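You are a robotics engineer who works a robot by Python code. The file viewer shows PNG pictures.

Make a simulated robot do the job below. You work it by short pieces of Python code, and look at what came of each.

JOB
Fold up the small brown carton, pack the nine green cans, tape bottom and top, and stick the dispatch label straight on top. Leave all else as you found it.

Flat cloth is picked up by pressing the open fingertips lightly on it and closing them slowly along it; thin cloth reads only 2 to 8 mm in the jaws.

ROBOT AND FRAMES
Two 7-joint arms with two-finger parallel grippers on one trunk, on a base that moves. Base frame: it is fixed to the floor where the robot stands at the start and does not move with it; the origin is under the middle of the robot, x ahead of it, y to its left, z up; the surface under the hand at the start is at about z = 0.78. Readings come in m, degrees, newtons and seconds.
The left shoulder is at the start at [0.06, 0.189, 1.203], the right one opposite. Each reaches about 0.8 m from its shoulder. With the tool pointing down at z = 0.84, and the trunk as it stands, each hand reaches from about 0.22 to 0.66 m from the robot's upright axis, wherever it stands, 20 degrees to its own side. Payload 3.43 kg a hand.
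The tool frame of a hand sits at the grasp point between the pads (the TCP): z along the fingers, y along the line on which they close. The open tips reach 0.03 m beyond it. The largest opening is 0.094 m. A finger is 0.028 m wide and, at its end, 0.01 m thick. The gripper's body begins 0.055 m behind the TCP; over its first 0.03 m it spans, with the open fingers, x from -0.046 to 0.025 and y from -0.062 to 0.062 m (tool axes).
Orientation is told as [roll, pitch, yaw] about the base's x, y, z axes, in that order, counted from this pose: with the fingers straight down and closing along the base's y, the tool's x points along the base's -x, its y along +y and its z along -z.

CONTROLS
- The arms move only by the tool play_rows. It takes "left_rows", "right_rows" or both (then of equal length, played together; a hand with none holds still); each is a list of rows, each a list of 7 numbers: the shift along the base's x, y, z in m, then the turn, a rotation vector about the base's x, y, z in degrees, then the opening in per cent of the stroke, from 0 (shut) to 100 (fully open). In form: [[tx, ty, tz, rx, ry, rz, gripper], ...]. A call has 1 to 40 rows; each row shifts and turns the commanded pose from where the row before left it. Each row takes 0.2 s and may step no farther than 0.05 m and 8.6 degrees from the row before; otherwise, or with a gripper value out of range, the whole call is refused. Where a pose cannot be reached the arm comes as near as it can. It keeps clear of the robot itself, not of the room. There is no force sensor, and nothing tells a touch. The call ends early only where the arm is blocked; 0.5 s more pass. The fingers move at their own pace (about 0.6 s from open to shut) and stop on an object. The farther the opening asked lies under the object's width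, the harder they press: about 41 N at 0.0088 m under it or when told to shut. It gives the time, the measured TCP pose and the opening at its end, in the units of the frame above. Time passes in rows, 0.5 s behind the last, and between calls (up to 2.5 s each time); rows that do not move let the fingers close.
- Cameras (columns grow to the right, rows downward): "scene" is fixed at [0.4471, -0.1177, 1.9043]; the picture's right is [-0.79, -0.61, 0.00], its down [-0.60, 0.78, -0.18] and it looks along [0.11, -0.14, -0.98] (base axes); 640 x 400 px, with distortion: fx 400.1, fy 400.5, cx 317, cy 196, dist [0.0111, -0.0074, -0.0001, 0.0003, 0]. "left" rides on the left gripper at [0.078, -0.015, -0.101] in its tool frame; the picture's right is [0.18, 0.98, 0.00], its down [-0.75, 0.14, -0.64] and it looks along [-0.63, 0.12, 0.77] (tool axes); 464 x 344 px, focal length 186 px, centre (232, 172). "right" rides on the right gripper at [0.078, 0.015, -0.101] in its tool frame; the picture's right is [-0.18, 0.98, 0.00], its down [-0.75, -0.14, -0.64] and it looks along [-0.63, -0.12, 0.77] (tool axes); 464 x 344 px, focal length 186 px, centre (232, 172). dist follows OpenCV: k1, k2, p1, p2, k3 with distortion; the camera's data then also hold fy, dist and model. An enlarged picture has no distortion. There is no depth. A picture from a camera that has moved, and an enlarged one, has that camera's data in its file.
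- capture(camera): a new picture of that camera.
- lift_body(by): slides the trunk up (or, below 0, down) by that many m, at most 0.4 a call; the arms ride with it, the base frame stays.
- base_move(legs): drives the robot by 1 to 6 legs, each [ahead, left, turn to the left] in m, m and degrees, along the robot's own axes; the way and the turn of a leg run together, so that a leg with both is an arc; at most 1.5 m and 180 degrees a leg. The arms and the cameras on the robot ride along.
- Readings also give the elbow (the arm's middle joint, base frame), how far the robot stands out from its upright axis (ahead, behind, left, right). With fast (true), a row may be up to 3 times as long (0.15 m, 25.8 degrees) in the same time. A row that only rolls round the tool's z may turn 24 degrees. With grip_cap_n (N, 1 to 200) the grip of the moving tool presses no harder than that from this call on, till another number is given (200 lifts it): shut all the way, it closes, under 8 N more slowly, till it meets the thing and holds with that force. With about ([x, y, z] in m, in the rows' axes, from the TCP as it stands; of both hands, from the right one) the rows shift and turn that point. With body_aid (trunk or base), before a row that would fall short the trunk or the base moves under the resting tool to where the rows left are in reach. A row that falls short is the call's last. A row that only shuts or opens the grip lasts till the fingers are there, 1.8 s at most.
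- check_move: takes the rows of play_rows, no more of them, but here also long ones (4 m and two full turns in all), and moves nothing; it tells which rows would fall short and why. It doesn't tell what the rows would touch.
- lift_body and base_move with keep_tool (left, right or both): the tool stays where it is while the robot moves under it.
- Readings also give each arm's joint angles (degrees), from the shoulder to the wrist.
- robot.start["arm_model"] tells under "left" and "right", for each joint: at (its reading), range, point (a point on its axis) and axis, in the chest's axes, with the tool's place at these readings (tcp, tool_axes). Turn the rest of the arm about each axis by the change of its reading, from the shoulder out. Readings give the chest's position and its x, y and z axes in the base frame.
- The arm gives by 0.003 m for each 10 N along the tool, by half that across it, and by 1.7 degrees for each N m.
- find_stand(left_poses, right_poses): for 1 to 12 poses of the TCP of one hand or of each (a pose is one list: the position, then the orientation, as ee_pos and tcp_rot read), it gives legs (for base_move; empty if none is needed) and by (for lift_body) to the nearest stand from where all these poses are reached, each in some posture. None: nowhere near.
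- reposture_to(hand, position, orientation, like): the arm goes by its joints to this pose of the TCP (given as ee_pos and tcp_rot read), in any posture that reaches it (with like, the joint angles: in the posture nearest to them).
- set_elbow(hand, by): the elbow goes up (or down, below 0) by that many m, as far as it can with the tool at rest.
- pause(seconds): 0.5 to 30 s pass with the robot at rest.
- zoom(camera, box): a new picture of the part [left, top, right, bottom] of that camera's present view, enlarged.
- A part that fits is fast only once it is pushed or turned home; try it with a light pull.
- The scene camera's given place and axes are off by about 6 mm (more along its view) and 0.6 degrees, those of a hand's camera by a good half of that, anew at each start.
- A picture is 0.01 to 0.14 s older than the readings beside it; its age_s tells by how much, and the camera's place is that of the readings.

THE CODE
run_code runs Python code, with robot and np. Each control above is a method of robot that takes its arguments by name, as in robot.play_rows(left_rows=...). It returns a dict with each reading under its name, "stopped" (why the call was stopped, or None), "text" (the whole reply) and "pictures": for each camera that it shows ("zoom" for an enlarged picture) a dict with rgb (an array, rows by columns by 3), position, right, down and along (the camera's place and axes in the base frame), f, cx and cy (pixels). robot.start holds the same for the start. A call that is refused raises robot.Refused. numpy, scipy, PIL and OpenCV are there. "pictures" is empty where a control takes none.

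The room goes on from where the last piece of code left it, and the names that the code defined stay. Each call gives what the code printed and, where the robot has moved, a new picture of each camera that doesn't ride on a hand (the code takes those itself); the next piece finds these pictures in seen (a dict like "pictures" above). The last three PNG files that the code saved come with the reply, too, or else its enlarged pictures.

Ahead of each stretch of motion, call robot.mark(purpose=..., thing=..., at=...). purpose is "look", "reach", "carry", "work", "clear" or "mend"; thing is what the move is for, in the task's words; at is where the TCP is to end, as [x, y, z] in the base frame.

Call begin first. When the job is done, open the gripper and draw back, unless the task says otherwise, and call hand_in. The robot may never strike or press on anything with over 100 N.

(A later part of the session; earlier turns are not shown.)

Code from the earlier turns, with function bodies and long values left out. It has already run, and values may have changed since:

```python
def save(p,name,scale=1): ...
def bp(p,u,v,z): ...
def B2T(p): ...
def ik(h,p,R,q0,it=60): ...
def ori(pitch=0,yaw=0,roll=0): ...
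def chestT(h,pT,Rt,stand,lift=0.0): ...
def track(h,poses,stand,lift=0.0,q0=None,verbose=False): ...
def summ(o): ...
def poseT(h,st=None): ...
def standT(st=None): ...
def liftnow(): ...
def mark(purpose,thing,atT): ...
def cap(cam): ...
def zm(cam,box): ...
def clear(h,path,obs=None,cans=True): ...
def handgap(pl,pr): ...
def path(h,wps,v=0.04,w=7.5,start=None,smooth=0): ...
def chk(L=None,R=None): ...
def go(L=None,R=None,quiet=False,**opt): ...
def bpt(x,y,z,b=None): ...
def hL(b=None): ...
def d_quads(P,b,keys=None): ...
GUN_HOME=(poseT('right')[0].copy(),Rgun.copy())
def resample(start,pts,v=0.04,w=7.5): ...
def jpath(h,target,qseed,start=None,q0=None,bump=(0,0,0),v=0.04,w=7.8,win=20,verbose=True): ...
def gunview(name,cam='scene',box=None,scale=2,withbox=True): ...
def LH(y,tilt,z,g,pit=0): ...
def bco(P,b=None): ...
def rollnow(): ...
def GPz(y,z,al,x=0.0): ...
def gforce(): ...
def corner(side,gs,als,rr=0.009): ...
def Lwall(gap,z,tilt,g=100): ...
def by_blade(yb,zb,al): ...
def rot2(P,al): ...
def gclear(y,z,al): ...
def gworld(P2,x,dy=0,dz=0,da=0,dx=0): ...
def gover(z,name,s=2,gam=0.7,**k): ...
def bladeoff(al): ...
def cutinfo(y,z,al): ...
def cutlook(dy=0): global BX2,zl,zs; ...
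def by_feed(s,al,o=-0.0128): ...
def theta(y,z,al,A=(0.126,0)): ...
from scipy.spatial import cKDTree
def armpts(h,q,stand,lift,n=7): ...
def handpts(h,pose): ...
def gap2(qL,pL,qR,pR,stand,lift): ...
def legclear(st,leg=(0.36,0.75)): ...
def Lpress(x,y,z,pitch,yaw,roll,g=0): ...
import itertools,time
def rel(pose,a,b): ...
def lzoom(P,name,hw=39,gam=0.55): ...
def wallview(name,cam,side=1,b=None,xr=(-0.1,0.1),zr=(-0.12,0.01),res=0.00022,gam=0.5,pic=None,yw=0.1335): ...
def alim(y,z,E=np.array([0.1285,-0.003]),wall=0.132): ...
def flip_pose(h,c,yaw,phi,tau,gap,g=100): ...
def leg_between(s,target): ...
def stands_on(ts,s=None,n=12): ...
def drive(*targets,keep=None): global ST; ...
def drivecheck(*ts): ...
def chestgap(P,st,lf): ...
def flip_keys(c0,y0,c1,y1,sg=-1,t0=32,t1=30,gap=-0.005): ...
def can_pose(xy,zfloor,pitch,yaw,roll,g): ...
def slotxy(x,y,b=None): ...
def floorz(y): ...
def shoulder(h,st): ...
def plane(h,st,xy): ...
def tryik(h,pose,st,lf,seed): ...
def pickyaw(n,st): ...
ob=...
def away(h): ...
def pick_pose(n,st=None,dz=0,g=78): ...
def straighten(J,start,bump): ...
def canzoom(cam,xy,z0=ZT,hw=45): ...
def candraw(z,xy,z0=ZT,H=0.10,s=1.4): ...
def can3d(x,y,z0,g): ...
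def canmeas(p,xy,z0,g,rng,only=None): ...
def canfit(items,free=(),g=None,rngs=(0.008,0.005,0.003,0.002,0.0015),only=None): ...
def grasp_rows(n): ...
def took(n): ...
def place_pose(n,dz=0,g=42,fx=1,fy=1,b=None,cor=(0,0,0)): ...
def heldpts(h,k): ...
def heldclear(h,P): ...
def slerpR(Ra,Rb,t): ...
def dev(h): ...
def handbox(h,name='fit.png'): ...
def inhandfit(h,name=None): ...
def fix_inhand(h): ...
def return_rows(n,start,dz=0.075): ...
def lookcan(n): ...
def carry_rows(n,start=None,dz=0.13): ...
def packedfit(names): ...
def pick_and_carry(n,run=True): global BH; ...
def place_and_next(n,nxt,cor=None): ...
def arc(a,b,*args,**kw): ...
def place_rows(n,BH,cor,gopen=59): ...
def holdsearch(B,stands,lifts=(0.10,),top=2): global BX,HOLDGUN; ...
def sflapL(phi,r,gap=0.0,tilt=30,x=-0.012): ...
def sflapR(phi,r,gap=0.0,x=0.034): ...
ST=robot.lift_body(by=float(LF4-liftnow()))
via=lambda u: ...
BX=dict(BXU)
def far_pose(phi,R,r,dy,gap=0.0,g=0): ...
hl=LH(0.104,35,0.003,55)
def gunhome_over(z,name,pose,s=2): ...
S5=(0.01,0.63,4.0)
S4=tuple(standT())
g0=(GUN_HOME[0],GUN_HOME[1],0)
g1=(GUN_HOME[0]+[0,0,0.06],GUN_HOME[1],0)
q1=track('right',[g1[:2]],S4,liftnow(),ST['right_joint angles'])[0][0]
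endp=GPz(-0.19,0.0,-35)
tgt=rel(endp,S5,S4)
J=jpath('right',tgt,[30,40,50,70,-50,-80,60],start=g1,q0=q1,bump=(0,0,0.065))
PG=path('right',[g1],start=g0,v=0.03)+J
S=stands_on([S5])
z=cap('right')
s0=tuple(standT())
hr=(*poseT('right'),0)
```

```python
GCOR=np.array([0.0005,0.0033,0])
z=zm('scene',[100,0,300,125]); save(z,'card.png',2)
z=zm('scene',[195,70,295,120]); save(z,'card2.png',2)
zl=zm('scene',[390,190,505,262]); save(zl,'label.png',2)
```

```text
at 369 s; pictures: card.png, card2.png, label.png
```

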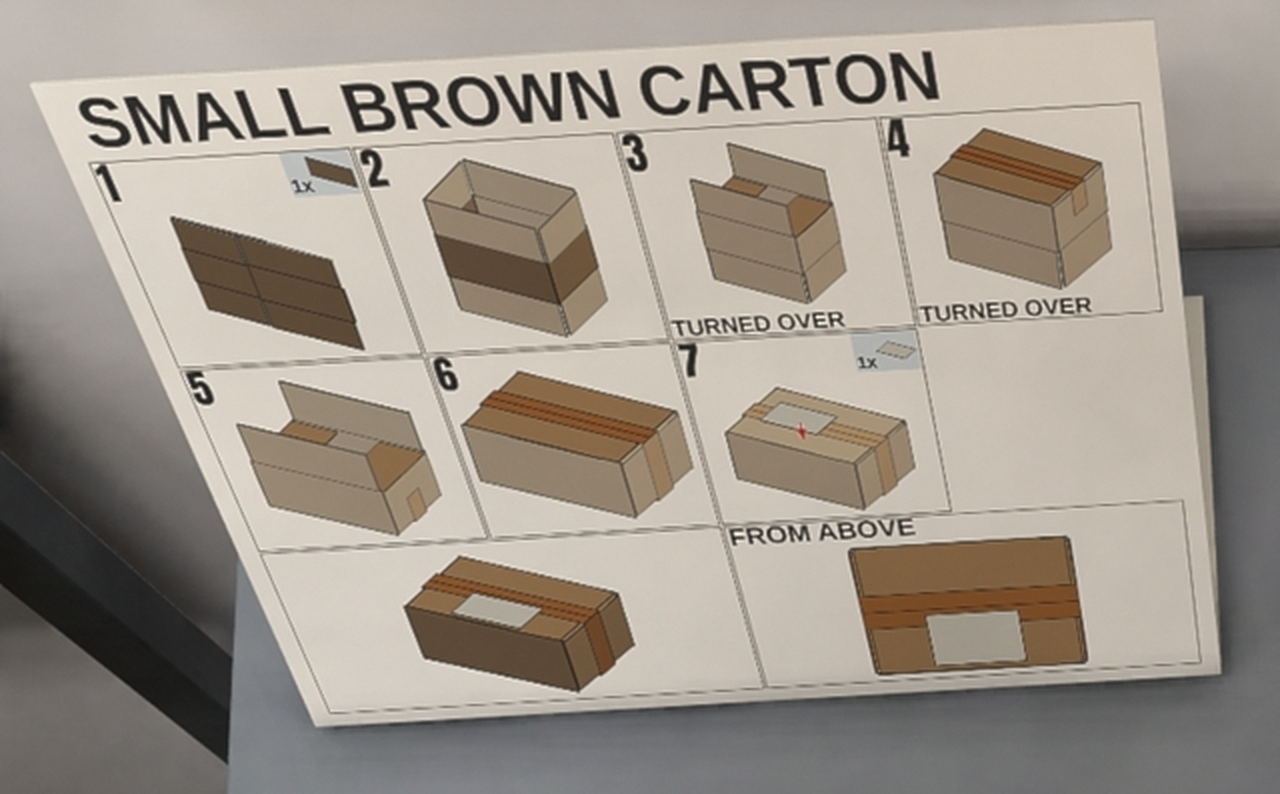

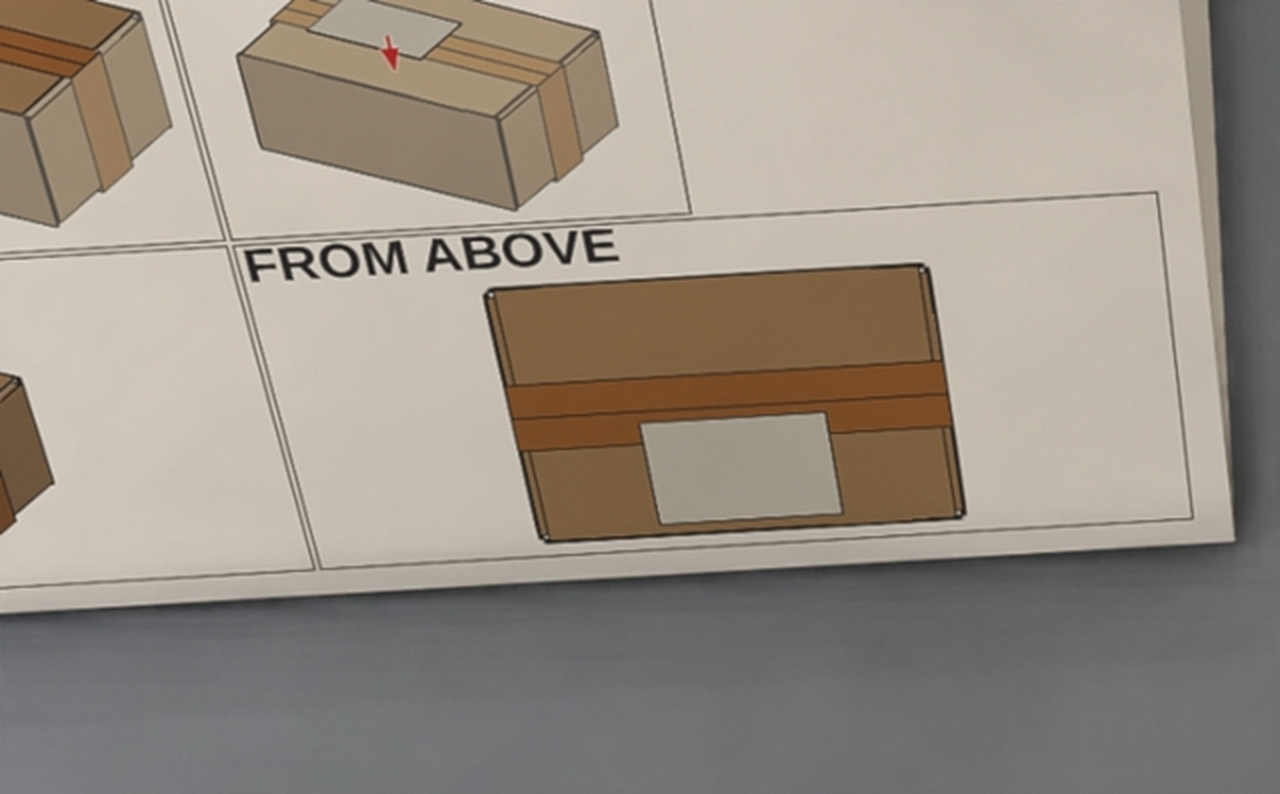

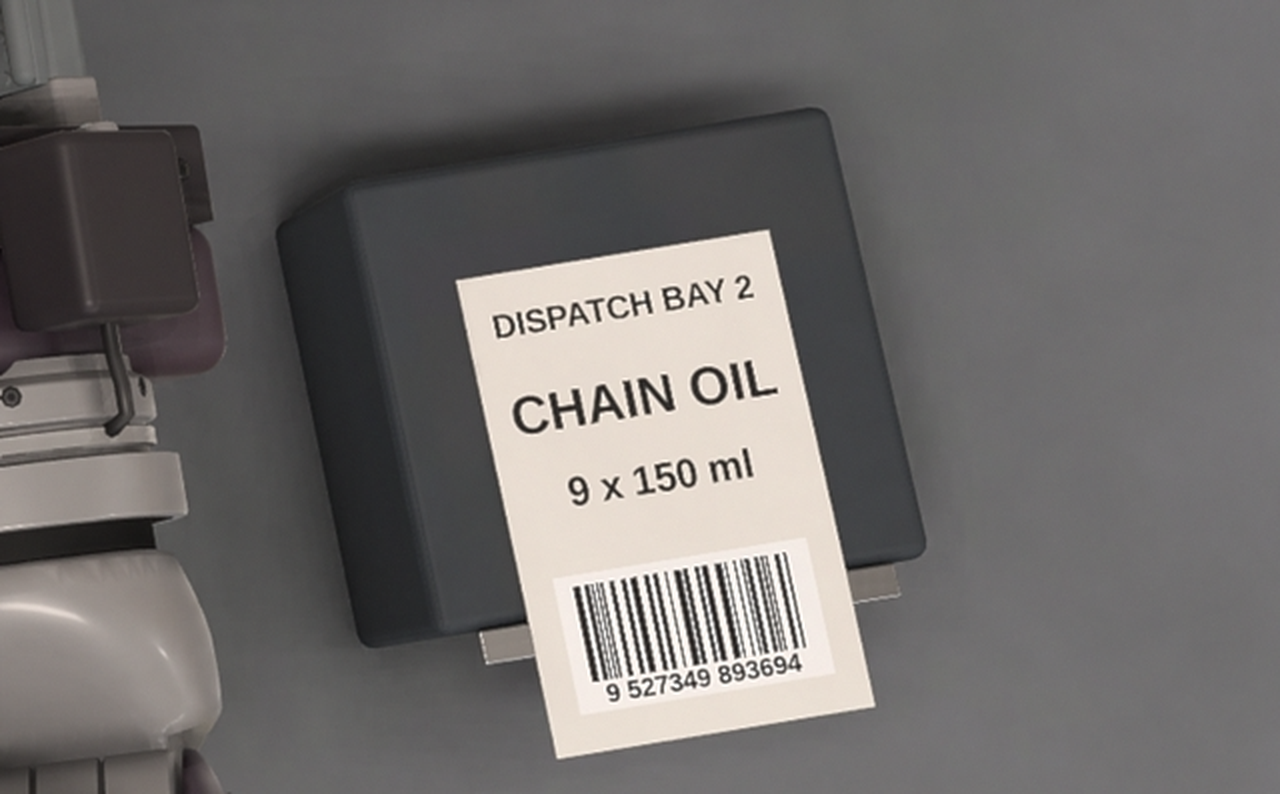

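```python
hl2=LH(0.106,35,-0.003,55)
PR=path('right',[GPz(-0.165,-0.045,-47)+(2,),GPz(-0.150,-0.055,-50)+(1,),GPz(-0.1405,-0.055,-50)+(2,)])
PL=path('left',[hl2+(2,)])
WALL=[(-0.1405,-0.04,-49),(-0.1405,-0.025,-47),(-0.1405,-0.012,-45)]
CR=corner(-1,[75,55,35,15],[-42,-38,-34,-30],rr=0.008)
TOP=[(-0.115,0.007,-26),(-0.09,0.007,-21),(-0.06,0.007,-15),(-0.03,0.007,-9),(0.0,0.007,-4),(0.025,0.007,0)]
full=PR+[GPz(*k) for k in WALL+CR+TOP]
print(CR)
chk(PL,full)
print({k:v for k,v in clear('right',full,{n:f for n,f in ob.items() if n!='gun'},cans=False).items()})
print(handgap([hl2]*len(full),full))
mark('work','tape on the top seam',PR[-1][0])
go(PL,PR); gforce()
gunview('g1.png'); save(cap('left'),'l1.png',2)
```

```text
[(np.float64(-0.14122740661031255), np.float64(-0.003929447639179834), -42), (np.float64(-0.14005321635431195), np.float64(-0.001411388509191631), -38), (np.float64(-0.13158861149080836), np.float64(0.0065532163543119346), -34), (np.float64(-0.12907055236082016), np.float64(0.007727406610312547), -30)]
check(18/1): every row is in reach
{('roller', 'box'): (-0.0014, 4), ('rest', 'box'): (0.0212, 6), ('blade', 'box'): (0.0085, 13)}
(0.052, 17)
t 370.8 stopped None stand [0.0095 0.6362 3.8   ] lift 0.097
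L [0.5299 0.5669 0.93  ] dev mm [3.2 1.3 2.4] deg [ 0.1 -0.3  0.1] w 0.0519 q [ -21   65   36   43   61   37 -118]
R [0.5607 0.1429 0.9412] dev mm [ 0.6 -2.3 -0.8] deg [-0.7  0.1 -0. ] w 0.026 q [ 54 101   9  48 -58 -78  67]
roller [ 0.0002 -0.144  -0.0578] defl mm [ 0.2 -3.5 -2.8] turn [-0.7   0.15 -0.03] w 0.026
at 371 s; pictures: scene, g1.png, l1.png
```

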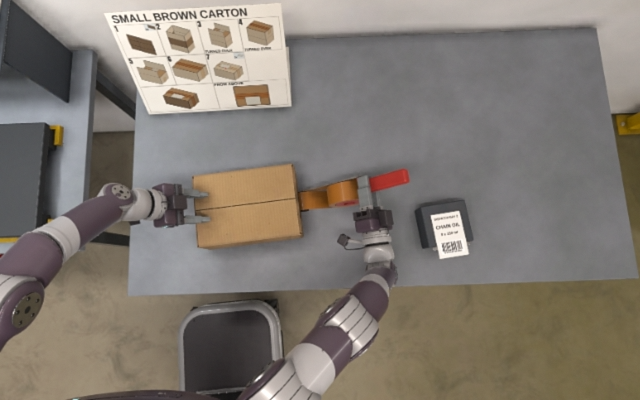

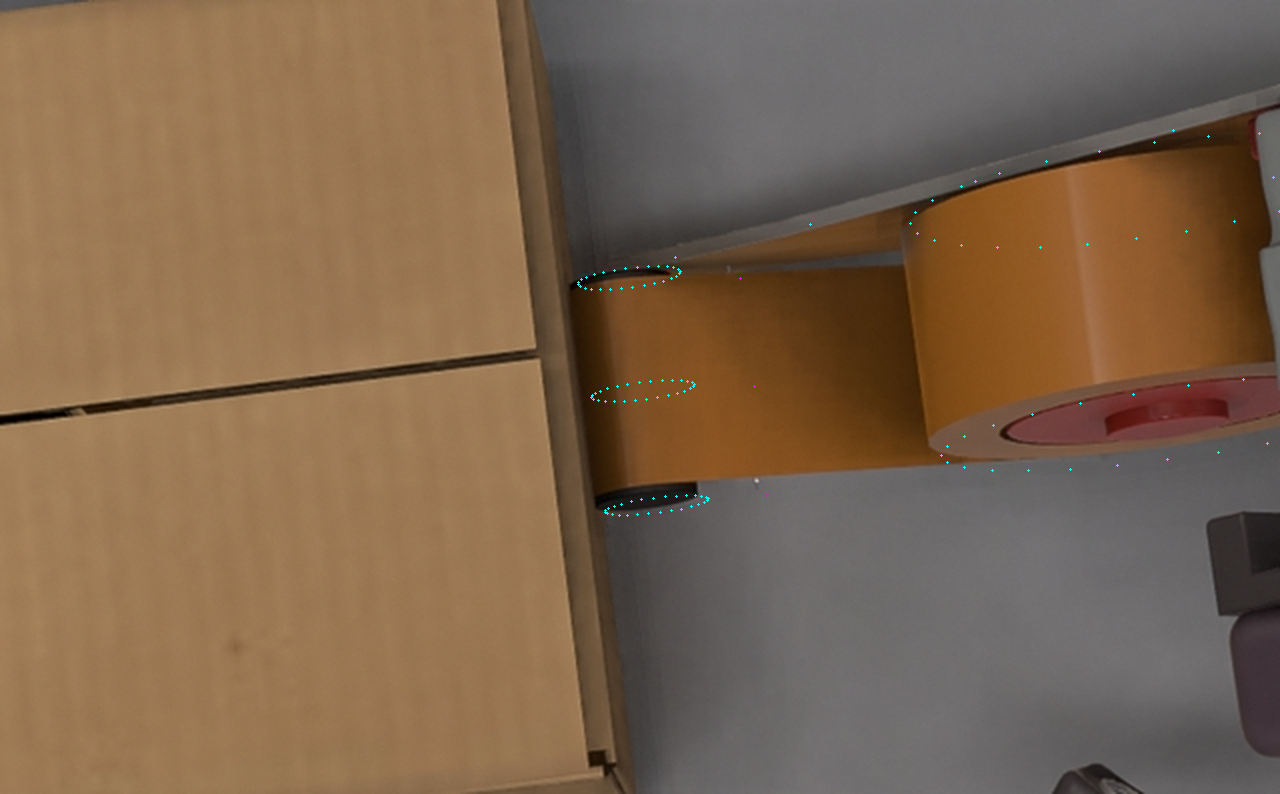

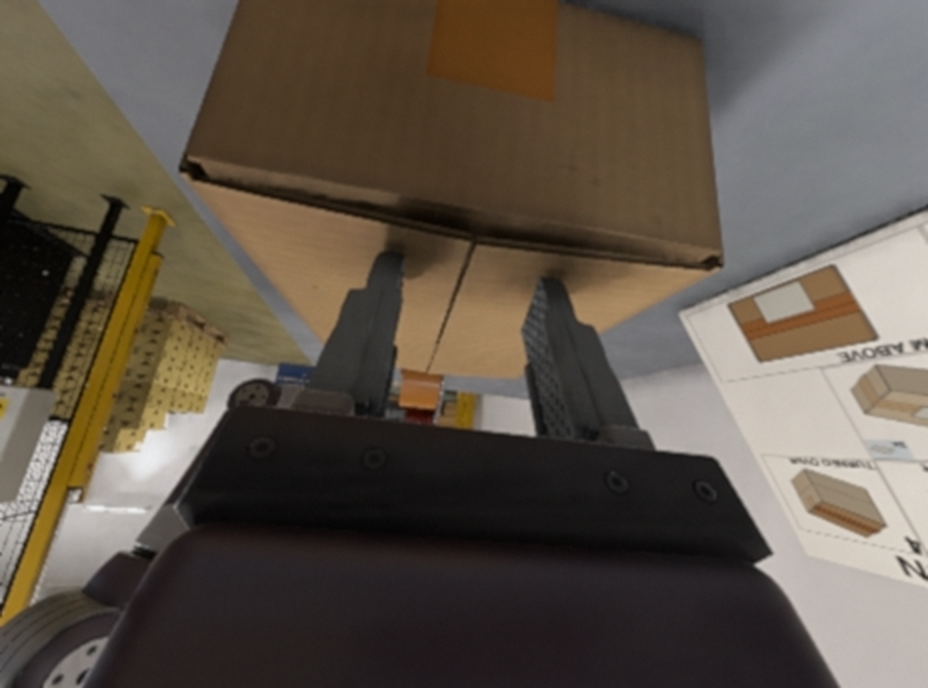

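```python
hl2=LH(0.106,35,-0.0055,55)
YW=-0.1378
go([hl2],[GPz(YW,-0.055,-50)]); gforce()
WALL=[(YW,-0.041,-49),(YW,-0.027,-47),(YW,-0.014,-45)]
save(cap('left'),'l1.png',2)
```

```text
t 371.5 stopped None stand [0.0095 0.636  3.8   ] lift 0.097
L [0.5297 0.5661 0.9285] dev mm [3.1 0.5 3.4] deg [ 0.1 -0.3  0.1] w 0.0517 q [ -21   66   36   43   62   37 -118]
R [0.5614 0.1435 0.9449] dev mm [ 1.5 -4.3  2.9] deg [-1.4 -0.1  0. ] w 0.026 q [ 54 100  10  49 -58 -78  66]
roller [ 0.0009 -0.1447 -0.0561] defl mm [ 0.9 -6.9 -1.1] turn [-1.4   0.07  0.03] w 0.026
at 371 s; pictures: scene, l1.png
```

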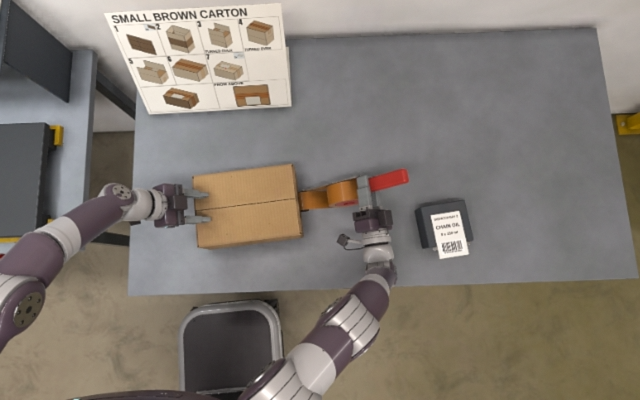

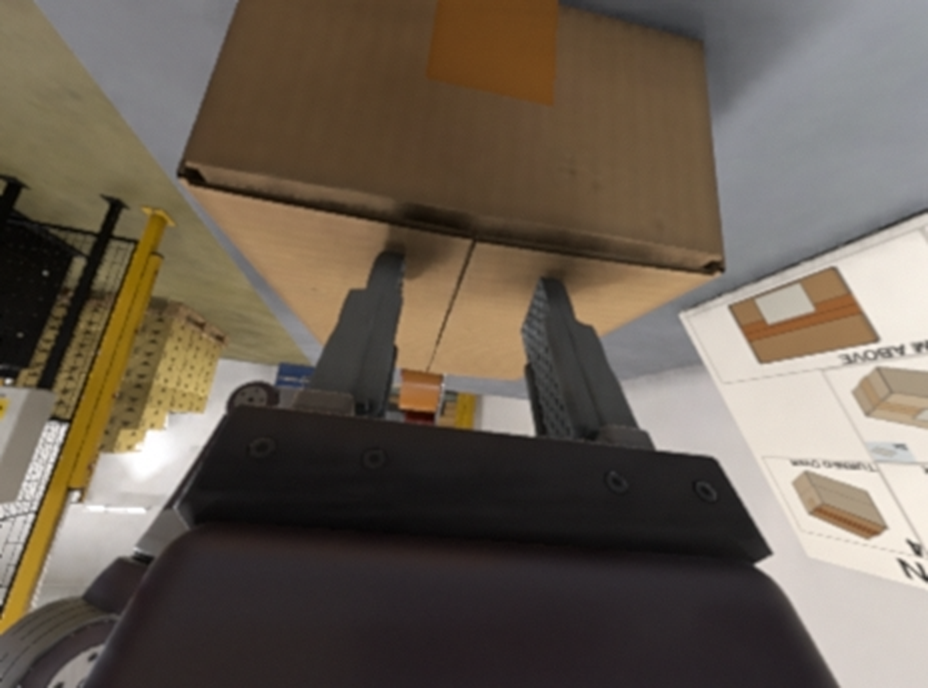

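```python
CR=[(-0.139,-0.004,-42),(-0.1372,0.0005,-38),(-0.1325,0.005,-34),(-0.126,0.0068,-30)]
TOP=[(-0.112,0.007,-26),(-0.09,0.007,-21),(-0.06,0.007,-15),(-0.03,0.007,-9),(0.0,0.007,-4),(0.025,0.007,0)]
mark('work','tape on the top seam',GPz(*TOP[-1])[0])
go(R=[GPz(*k) for k in WALL+CR+TOP[:3]]); gforce()
z=zm('scene',[225,150,345,225]); save(z,'s1.png',2)
save(cap('right'),'r1.png',2); save(cap('left'),'l1.png',2)
```

```text
t 374.0 stopped None stand [0.0095 0.6362 3.8   ] lift 0.097
L [0.5294 0.5672 0.9278] dev mm [2.8 1.5 2.7] deg [-0.2 -0.3  0.2] w 0.0517 q [ -21   66   36   42   62   37 -118]
R [0.5451 0.314  1.0831] dev mm [1.5 3.7 2.8] deg [-0.   0.  -0.1] w 0.026 q [ 35  55  36  95 -37 -94  12]
roller [ 0.0019 -0.0564  0.0097] defl mm [1.9 3.6 2.7] turn [-0.    0.03 -0.1 ] w 0.026
at 374 s; pictures: scene, s1.png, r1.png, l1.png
```

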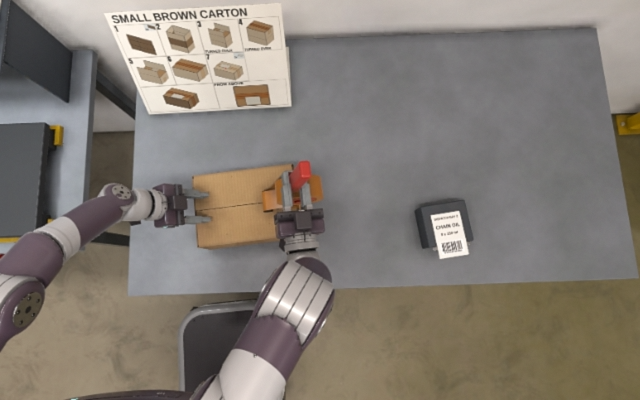

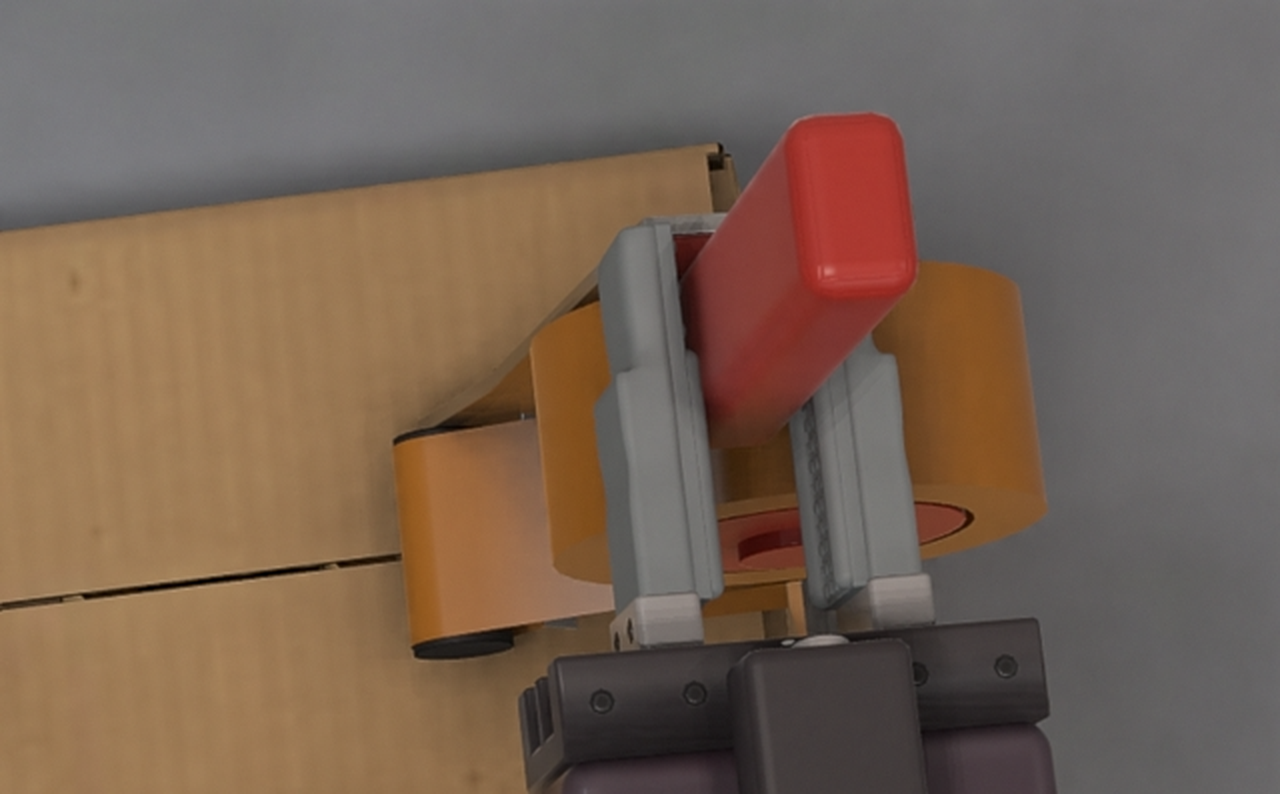

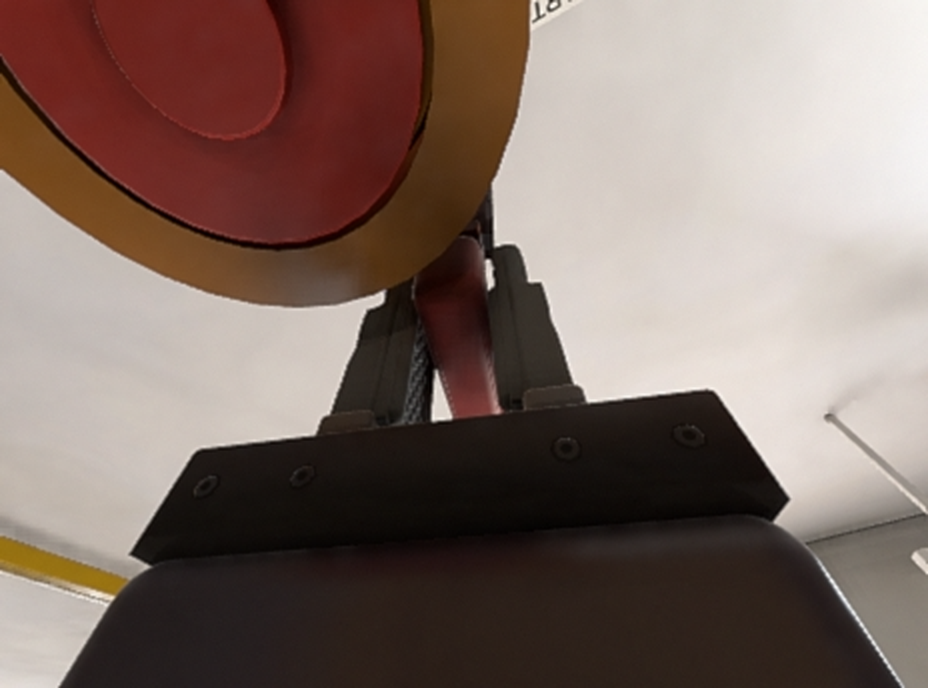

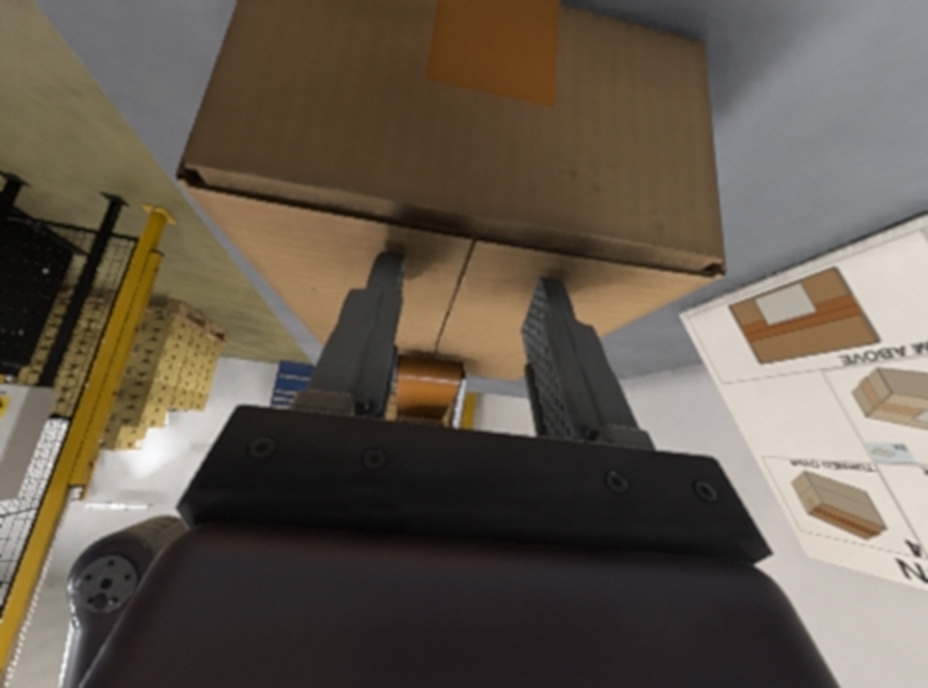

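```python
z=zm('left',[185,160,255,212]); gover(z,'l1.png',s=2)
z2=zm('scene',[285,198,310,214]); save(z2,'s1.png',1.5)
print(ST['text'][:200])
```

```text
time: 374.0
left_ee_pos: [0.7743, -0.0491, 0.9278]
left_tcp_rot: [0.3, -35.2, -134.9]
left_gripper_width: 0.0517
left_joint angles: [-21.3, 65.9, 36.2, 42.4, 61.8, 36.8, -118.3]
left_elbow: [0.787, 0.
at 374 s; pictures: l1.png, s1.png
```

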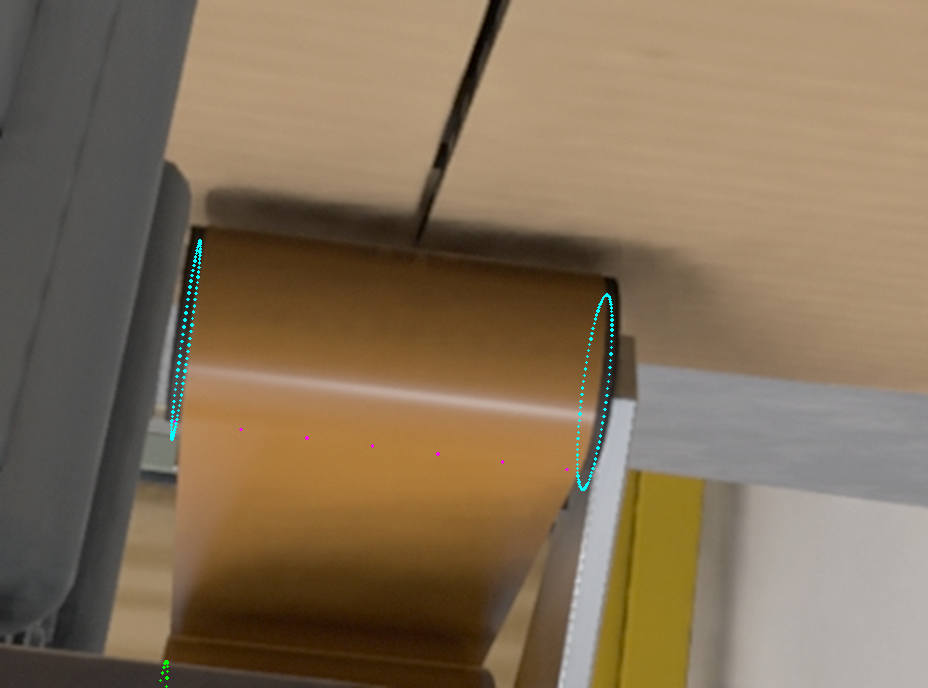

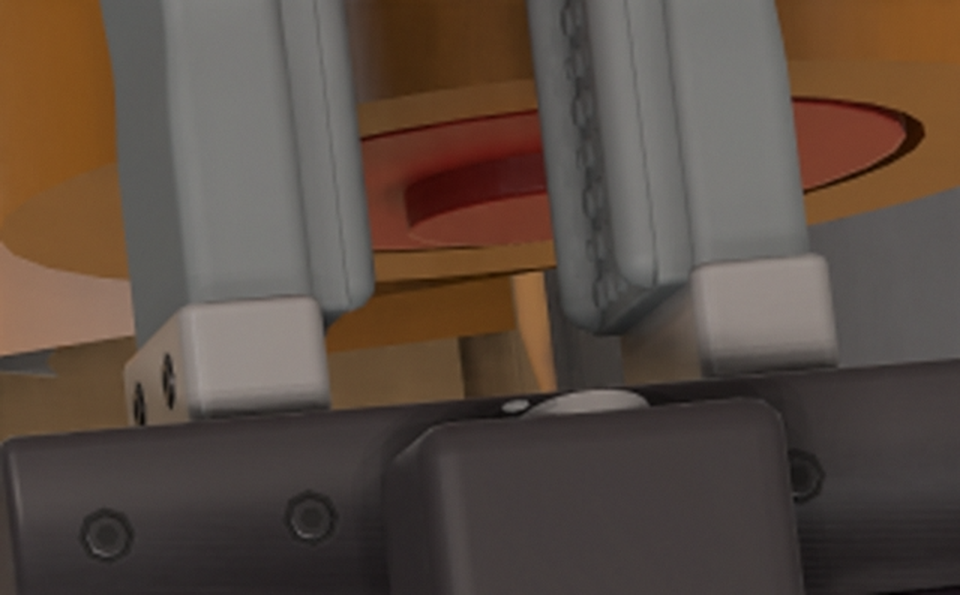

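```python
zb=zm('left',[185,160,255,212])
k=GPz(-0.056,0.021,-15)
mark('look','tape on the top seam',k[0])
go(R=[k]); gforce()
z=zm('left',[185,160,255,212]); gover(z,'l1.png',s=2)
z2=zm('scene',[255,190,315,228]); save(z2,'s1.png',2)
```

```text
t 374.7 stopped None stand [0.0095 0.6362 3.8   ] lift 0.096
L [0.5294 0.5669 0.9278] dev mm [2.7 1.3 2.7] deg [-0.1 -0.3  0.3] w 0.0514 q [ -21   66   36   42   62   37 -118]
R [0.5454 0.3163 1.0949] dev mm [2.2 2.1 0.6] deg [ 0.1  0.  -0.1] w 0.026 q [ 35  52  36  97 -37 -94  12]
roller [ 0.0025 -0.0539  0.0217] defl mm [2.5 2.1 0.7] turn [ 0.1 -0.  -0.1] w 0.026
at 375 s; pictures: scene, l1.png, s1.png
```

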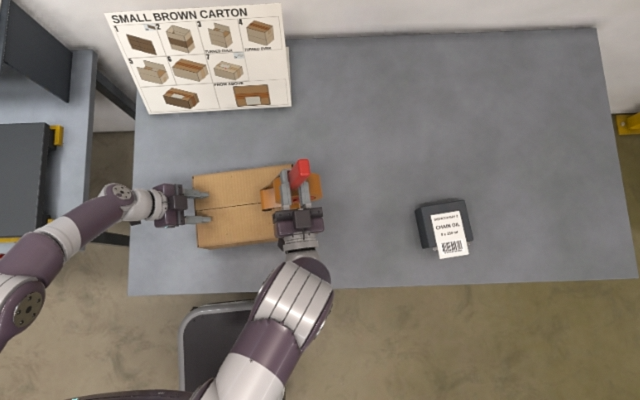

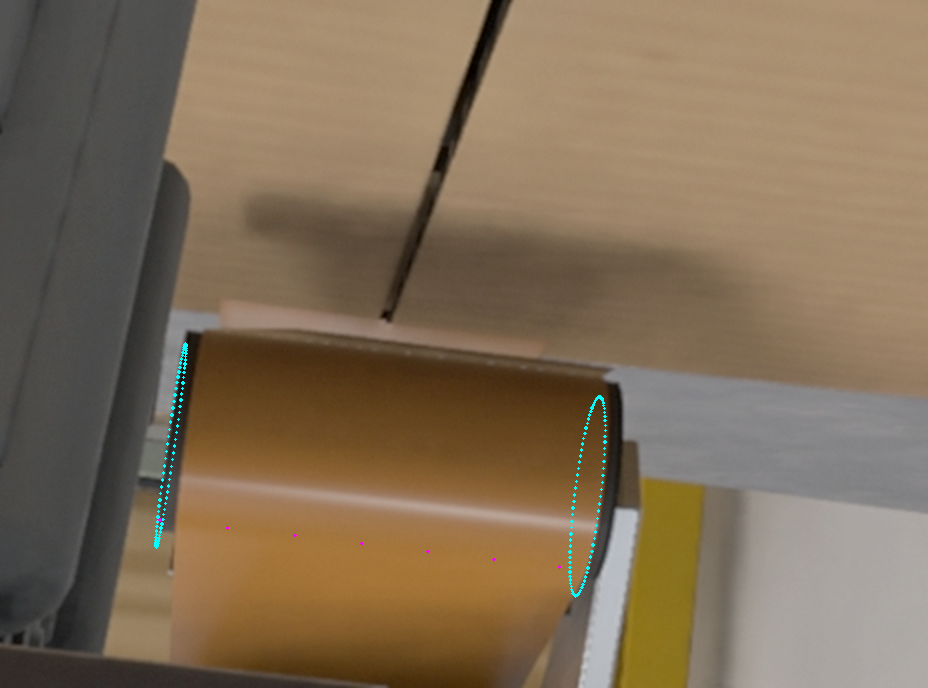

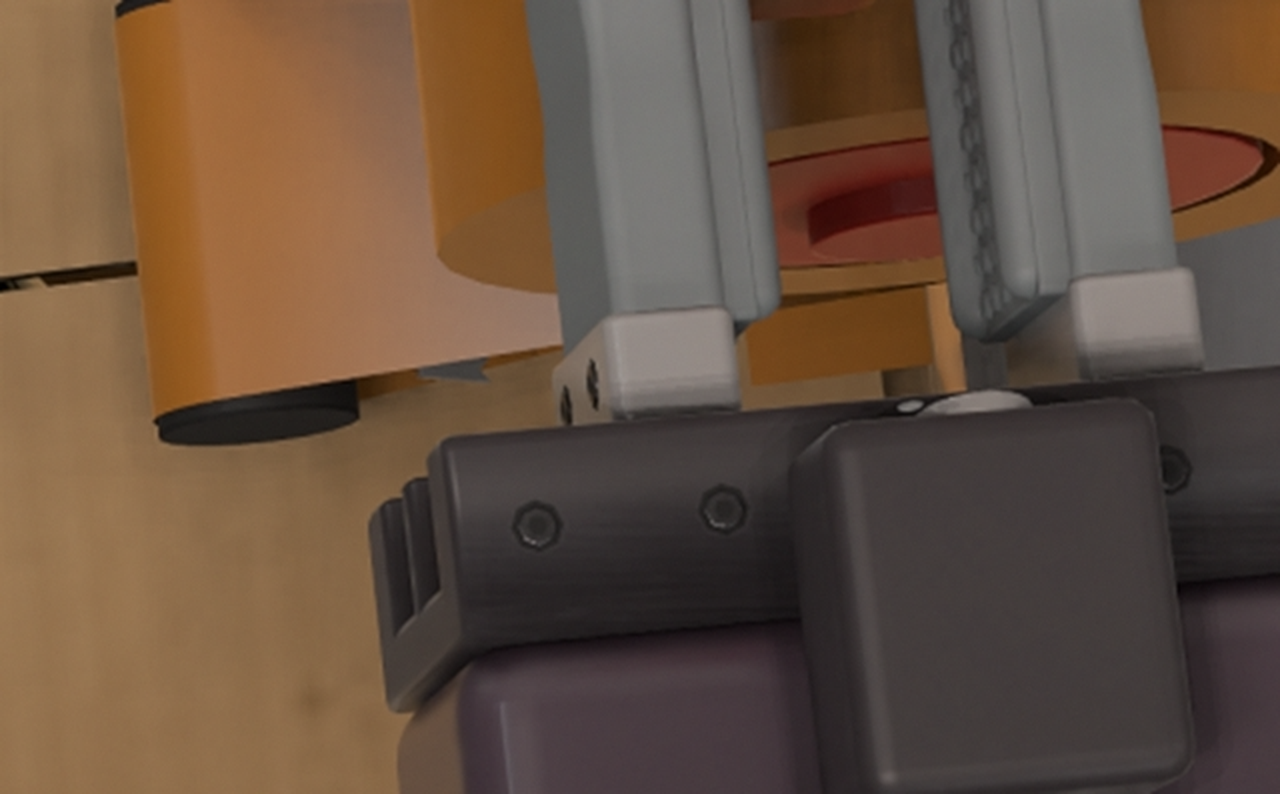

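```python
for uv in [(386,320),(222,300),(543,345)]:
    for zz in (-0.002,-0.004):
        print(uv,zz,np.round(bco(B2T(bp(z,uv[0]/2,uv[1]/2,hL()+0.003+zz))) if True else 0,4))
```

```text
(386, 320) -0.002 [ 0.0014 -0.0856 -0.002 ]
(386, 320) -0.004 [ 0.0019 -0.096  -0.004 ]
(222, 300) -0.002 [-0.0203 -0.0865 -0.002 ]
(222, 300) -0.004 [-0.0206 -0.0969 -0.004 ]
(543, 345) -0.002 [ 0.0231 -0.0889 -0.002 ]
(543, 345) -0.004 [ 0.0242 -0.0994 -0.004 ]
at 375 s; pictures: none, as the robot has not moved
```

```python
print(np.round(bco(B2T(bp(z2,258/2,421/2,hL()+0.003+0.020))),4), rollnow())
for uv in [(190,311),(640,365),(900,388)]:
    print([np.round(bco(B2T(bp(z,uv[0]/2,uv[1]/2,hL()+0.003+zz))),4) for zz in (-0.003,-0.005)])
```

```text
[-0.0234 -0.0527  0.02  ] [ 0.002  -0.0572  0.0217]
[array([-0.0249, -0.1027, -0.003 ]), array([-0.0253, -0.1134, -0.005 ])]
[array([ 0.0381, -0.0997, -0.003 ]), array([ 0.0397, -0.1104, -0.005 ])]
[array([ 0.0738, -0.0918, -0.003 ]), array([ 0.0765, -0.1023, -0.005 ])]
at 375 s; pictures: none, as the robot has not moved
```

```python
GCOR=np.array([0.001,0.0042,0])
PR=[GPz(-0.083,0.02,-20),GPz(-0.107,0.016,-25),GPz(-0.110,0.008,-25),GPz(-0.110,0.002,-25)]
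mark('mend','tape on the top seam',PR[-1][0])
go(R=PR); gforce()
z=zm('left',[185,160,255,212]); gover(z,'l1.png',s=2)
print(clear('right',[(*poseT('right'),0)],{'box':ob['box']},cans=False))
```

```text
t 376.0 stopped None stand [0.0095 0.6362 3.8   ] lift 0.098
L [0.5292 0.5667 0.9277] dev mm [2.5 1.1 2.6] deg [-0.2 -0.2  0.1] w 0.0515 q [ -21   66   36   42   62   37 -118]
R [0.5533 0.232  1.0618] dev mm [2.3 1.3 2.7] deg [ 1.1 -0.3 -0.2] w 0.026 q [ 46  64  29  83 -48 -88  29]
roller [ 0.004  -0.106   0.0068] defl mm [4.  4.  4.8] turn [ 1.1  -0.44 -0.2 ] w 0.026
{('roller', 'box'): (-0.0009, 0), ('blade', 'box'): (0.0129, 0), ('rest', 'box'): (0.0276, 0)}
at 376 s; pictures: scene, l1.png
```

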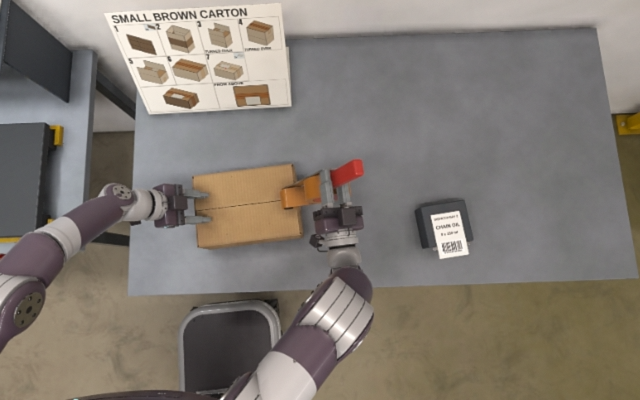

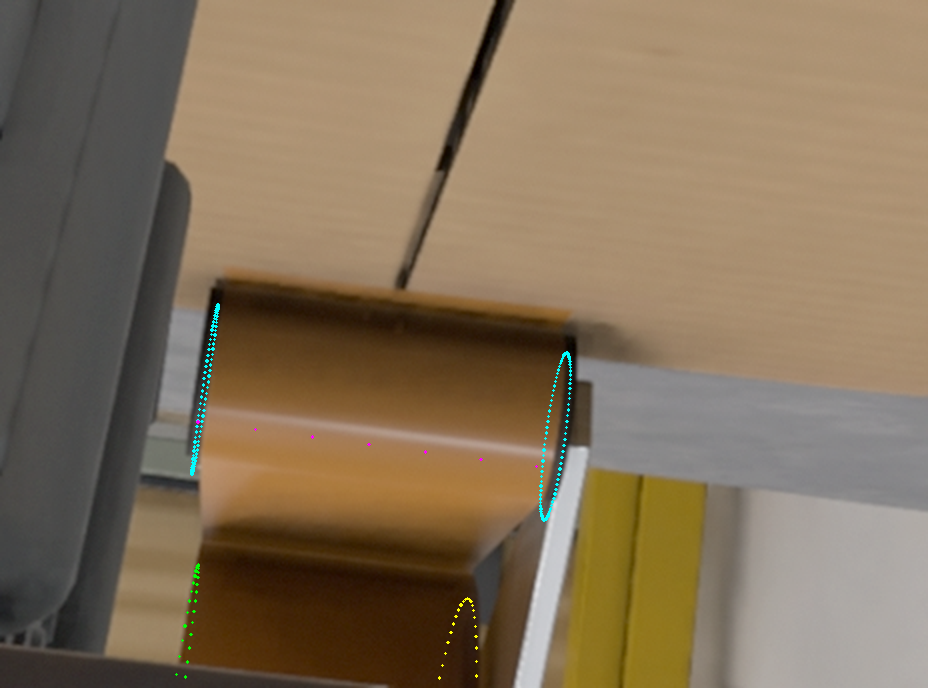

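```python
TOP=[(-0.106,-0.001,-25),(-0.088,-0.001,-24),(-0.066,-0.001,-23),(-0.044,-0.001,-22),(-0.022,-0.001,-20),(0.0,-0.0005,-18)]
mark('work','tape on the top seam',GPz(*TOP[-1])[0])
go(R=[GPz(*k) for k in TOP]); gforce()
z=zm('left',[185,150,265,210]); gover(z,'l1.png',s=2)
z2=zm('scene',[225,160,335,229]); save(z2,'s1.png',2)
```

```text
t 377.8 stopped None stand [0.0095 0.6362 3.8   ] lift 0.098
L [0.5286 0.5668 0.9268] dev mm [1.9 1.2 1.7] deg [-0.2 -0.2  0.1] w 0.0515 q [ -21   66   36   42   62   37 -118]
R [0.5395 0.3623 1.0714] dev mm [1.3 2.3 2.9] deg [ 1.4 -0.3  0.3] w 0.026 q [ 28  56  38  97 -30 -99  14]
roller [0.0023 0.0063 0.0046] defl mm [2.3 6.3 5.1] turn [ 1.4  -0.43  0.33] w 0.026
at 378 s; pictures: scene, l1.png, s1.png
```

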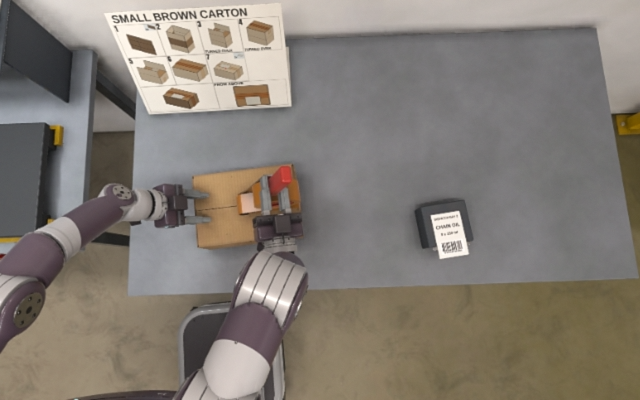

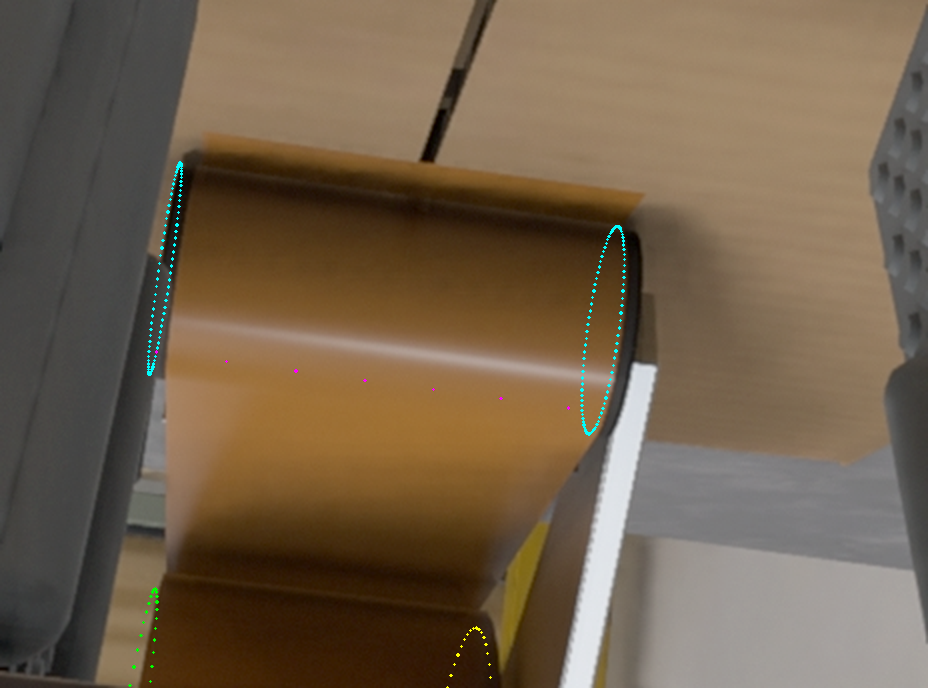

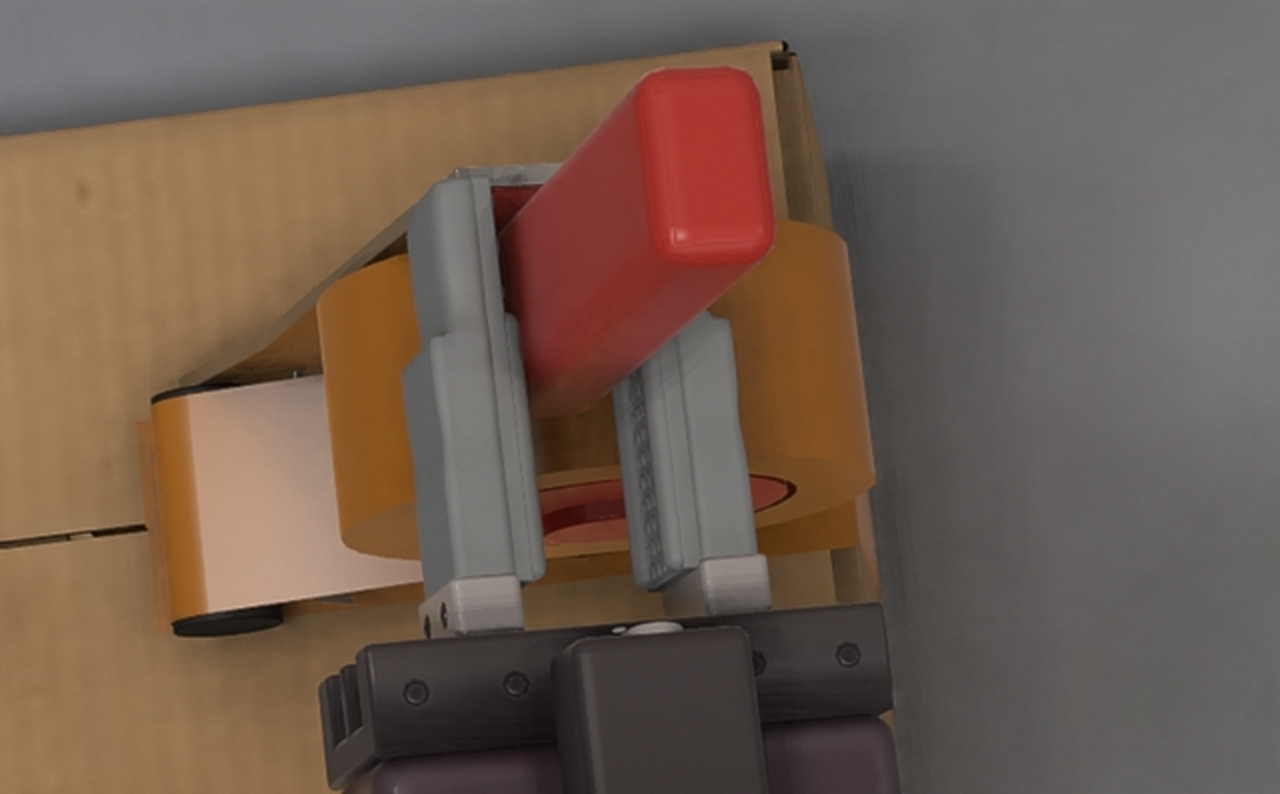

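```python
TOP2=[(0.015,0.0,-11),(0.03,0.001,-4),(0.045,0.0015,3),(0.06,0.0015,10),(0.073,0.0015,17),(0.086,0.001,24),(0.098,0.0005,31),(0.109,0.0,38),(0.119,-0.0005,44)]
CL=[(0.127,-0.0005,48),(0.133,-0.002,51),(0.137,-0.006,54),(0.138,-0.014,56),(0.138,-0.03,57),(0.138,-0.045,57),(0.138,-0.058,57)]
gk=[GPz(*k) for k in TOP2+CL]+[GPz(0.20,-0.03,55),GPz(0.2,0.09,45)]
st=tuple(standT()); lf=liftnow()
tr=track('right',[k[:2] for k in gk],st,lf,ST['right_joint angles']); print(summ(tr),[int(t[0][0]) for t in tr])
chk(R=gk)
HR=np.vstack([handpts('right',k) for k in gk]); AR=np.vstack([armpts('right',t[0],st,lf) for t in tr]); tH=cKDTree(HR); tA=cKDTree(AR)
res=[]
for x,y,z_,tilt,yw in itertools.product((0.0,0.06,0.12),(0.42,0.48,0.54),(0.08,0.16,0.24),(35,50),(-90,-70,-110)):
    R=ori(tilt,BX['yaw']+yw); p=bpt(x,y,hL()+0.003+z_)
    q,e,m=ik('left',*chestT('left',p,R,st,lf),ST['left_joint angles'],it=25)
    if e>0.002 or m<5: continue
    HL=handpts('left',(p,R,55)); AL=armpts('left',q,st,lf)
    g=min(tH.query(HL)[0].min(),tH.query(AL)[0].min()-0.05,tA.query(HL)[0].min()-0.05,tA.query(AL)[0].min()-0.11)
    res.append((round(float(g),3),x,y,z_,tilt,yw,q.round().astype(int).tolist()))
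res.sort(key=lambda r:(r[2],-r[0]))
for r in res:
    if r[0]>0.03: print(r)
```

```text
err 0.000 margin 19 [20, 12, 4, -4, -13, -21, -28, -33, -38, -41, -42, -44, -45, -45, -45, -45, -51, -49]
check(18/1): right hand would fall short: row 7, 8, 9, 10, 11, 12, 13, 14, 15, 16, 17, 18 (row 7: the arm would meet the other arm; short by 0.022 m and 4.0 degrees; the last pose is in reach with the trunk moved by 0.05 m; with body_aid the robot looks for a place from which the rows are in reach)
(0.032, 0.0, 0.42, 0.24, 35, -70, [17, 22, 40, 78, 49, 49, -121])
(0.053, 0.0, 0.48, 0.08, 35, -70, [24, 46, 49, 55, 53, 46, -135])
(0.047, 0.06, 0.48, 0.08, 35, -70, [22, 61, 31, 50, 48, 50, -126])
at 378 s; pictures: scene
```

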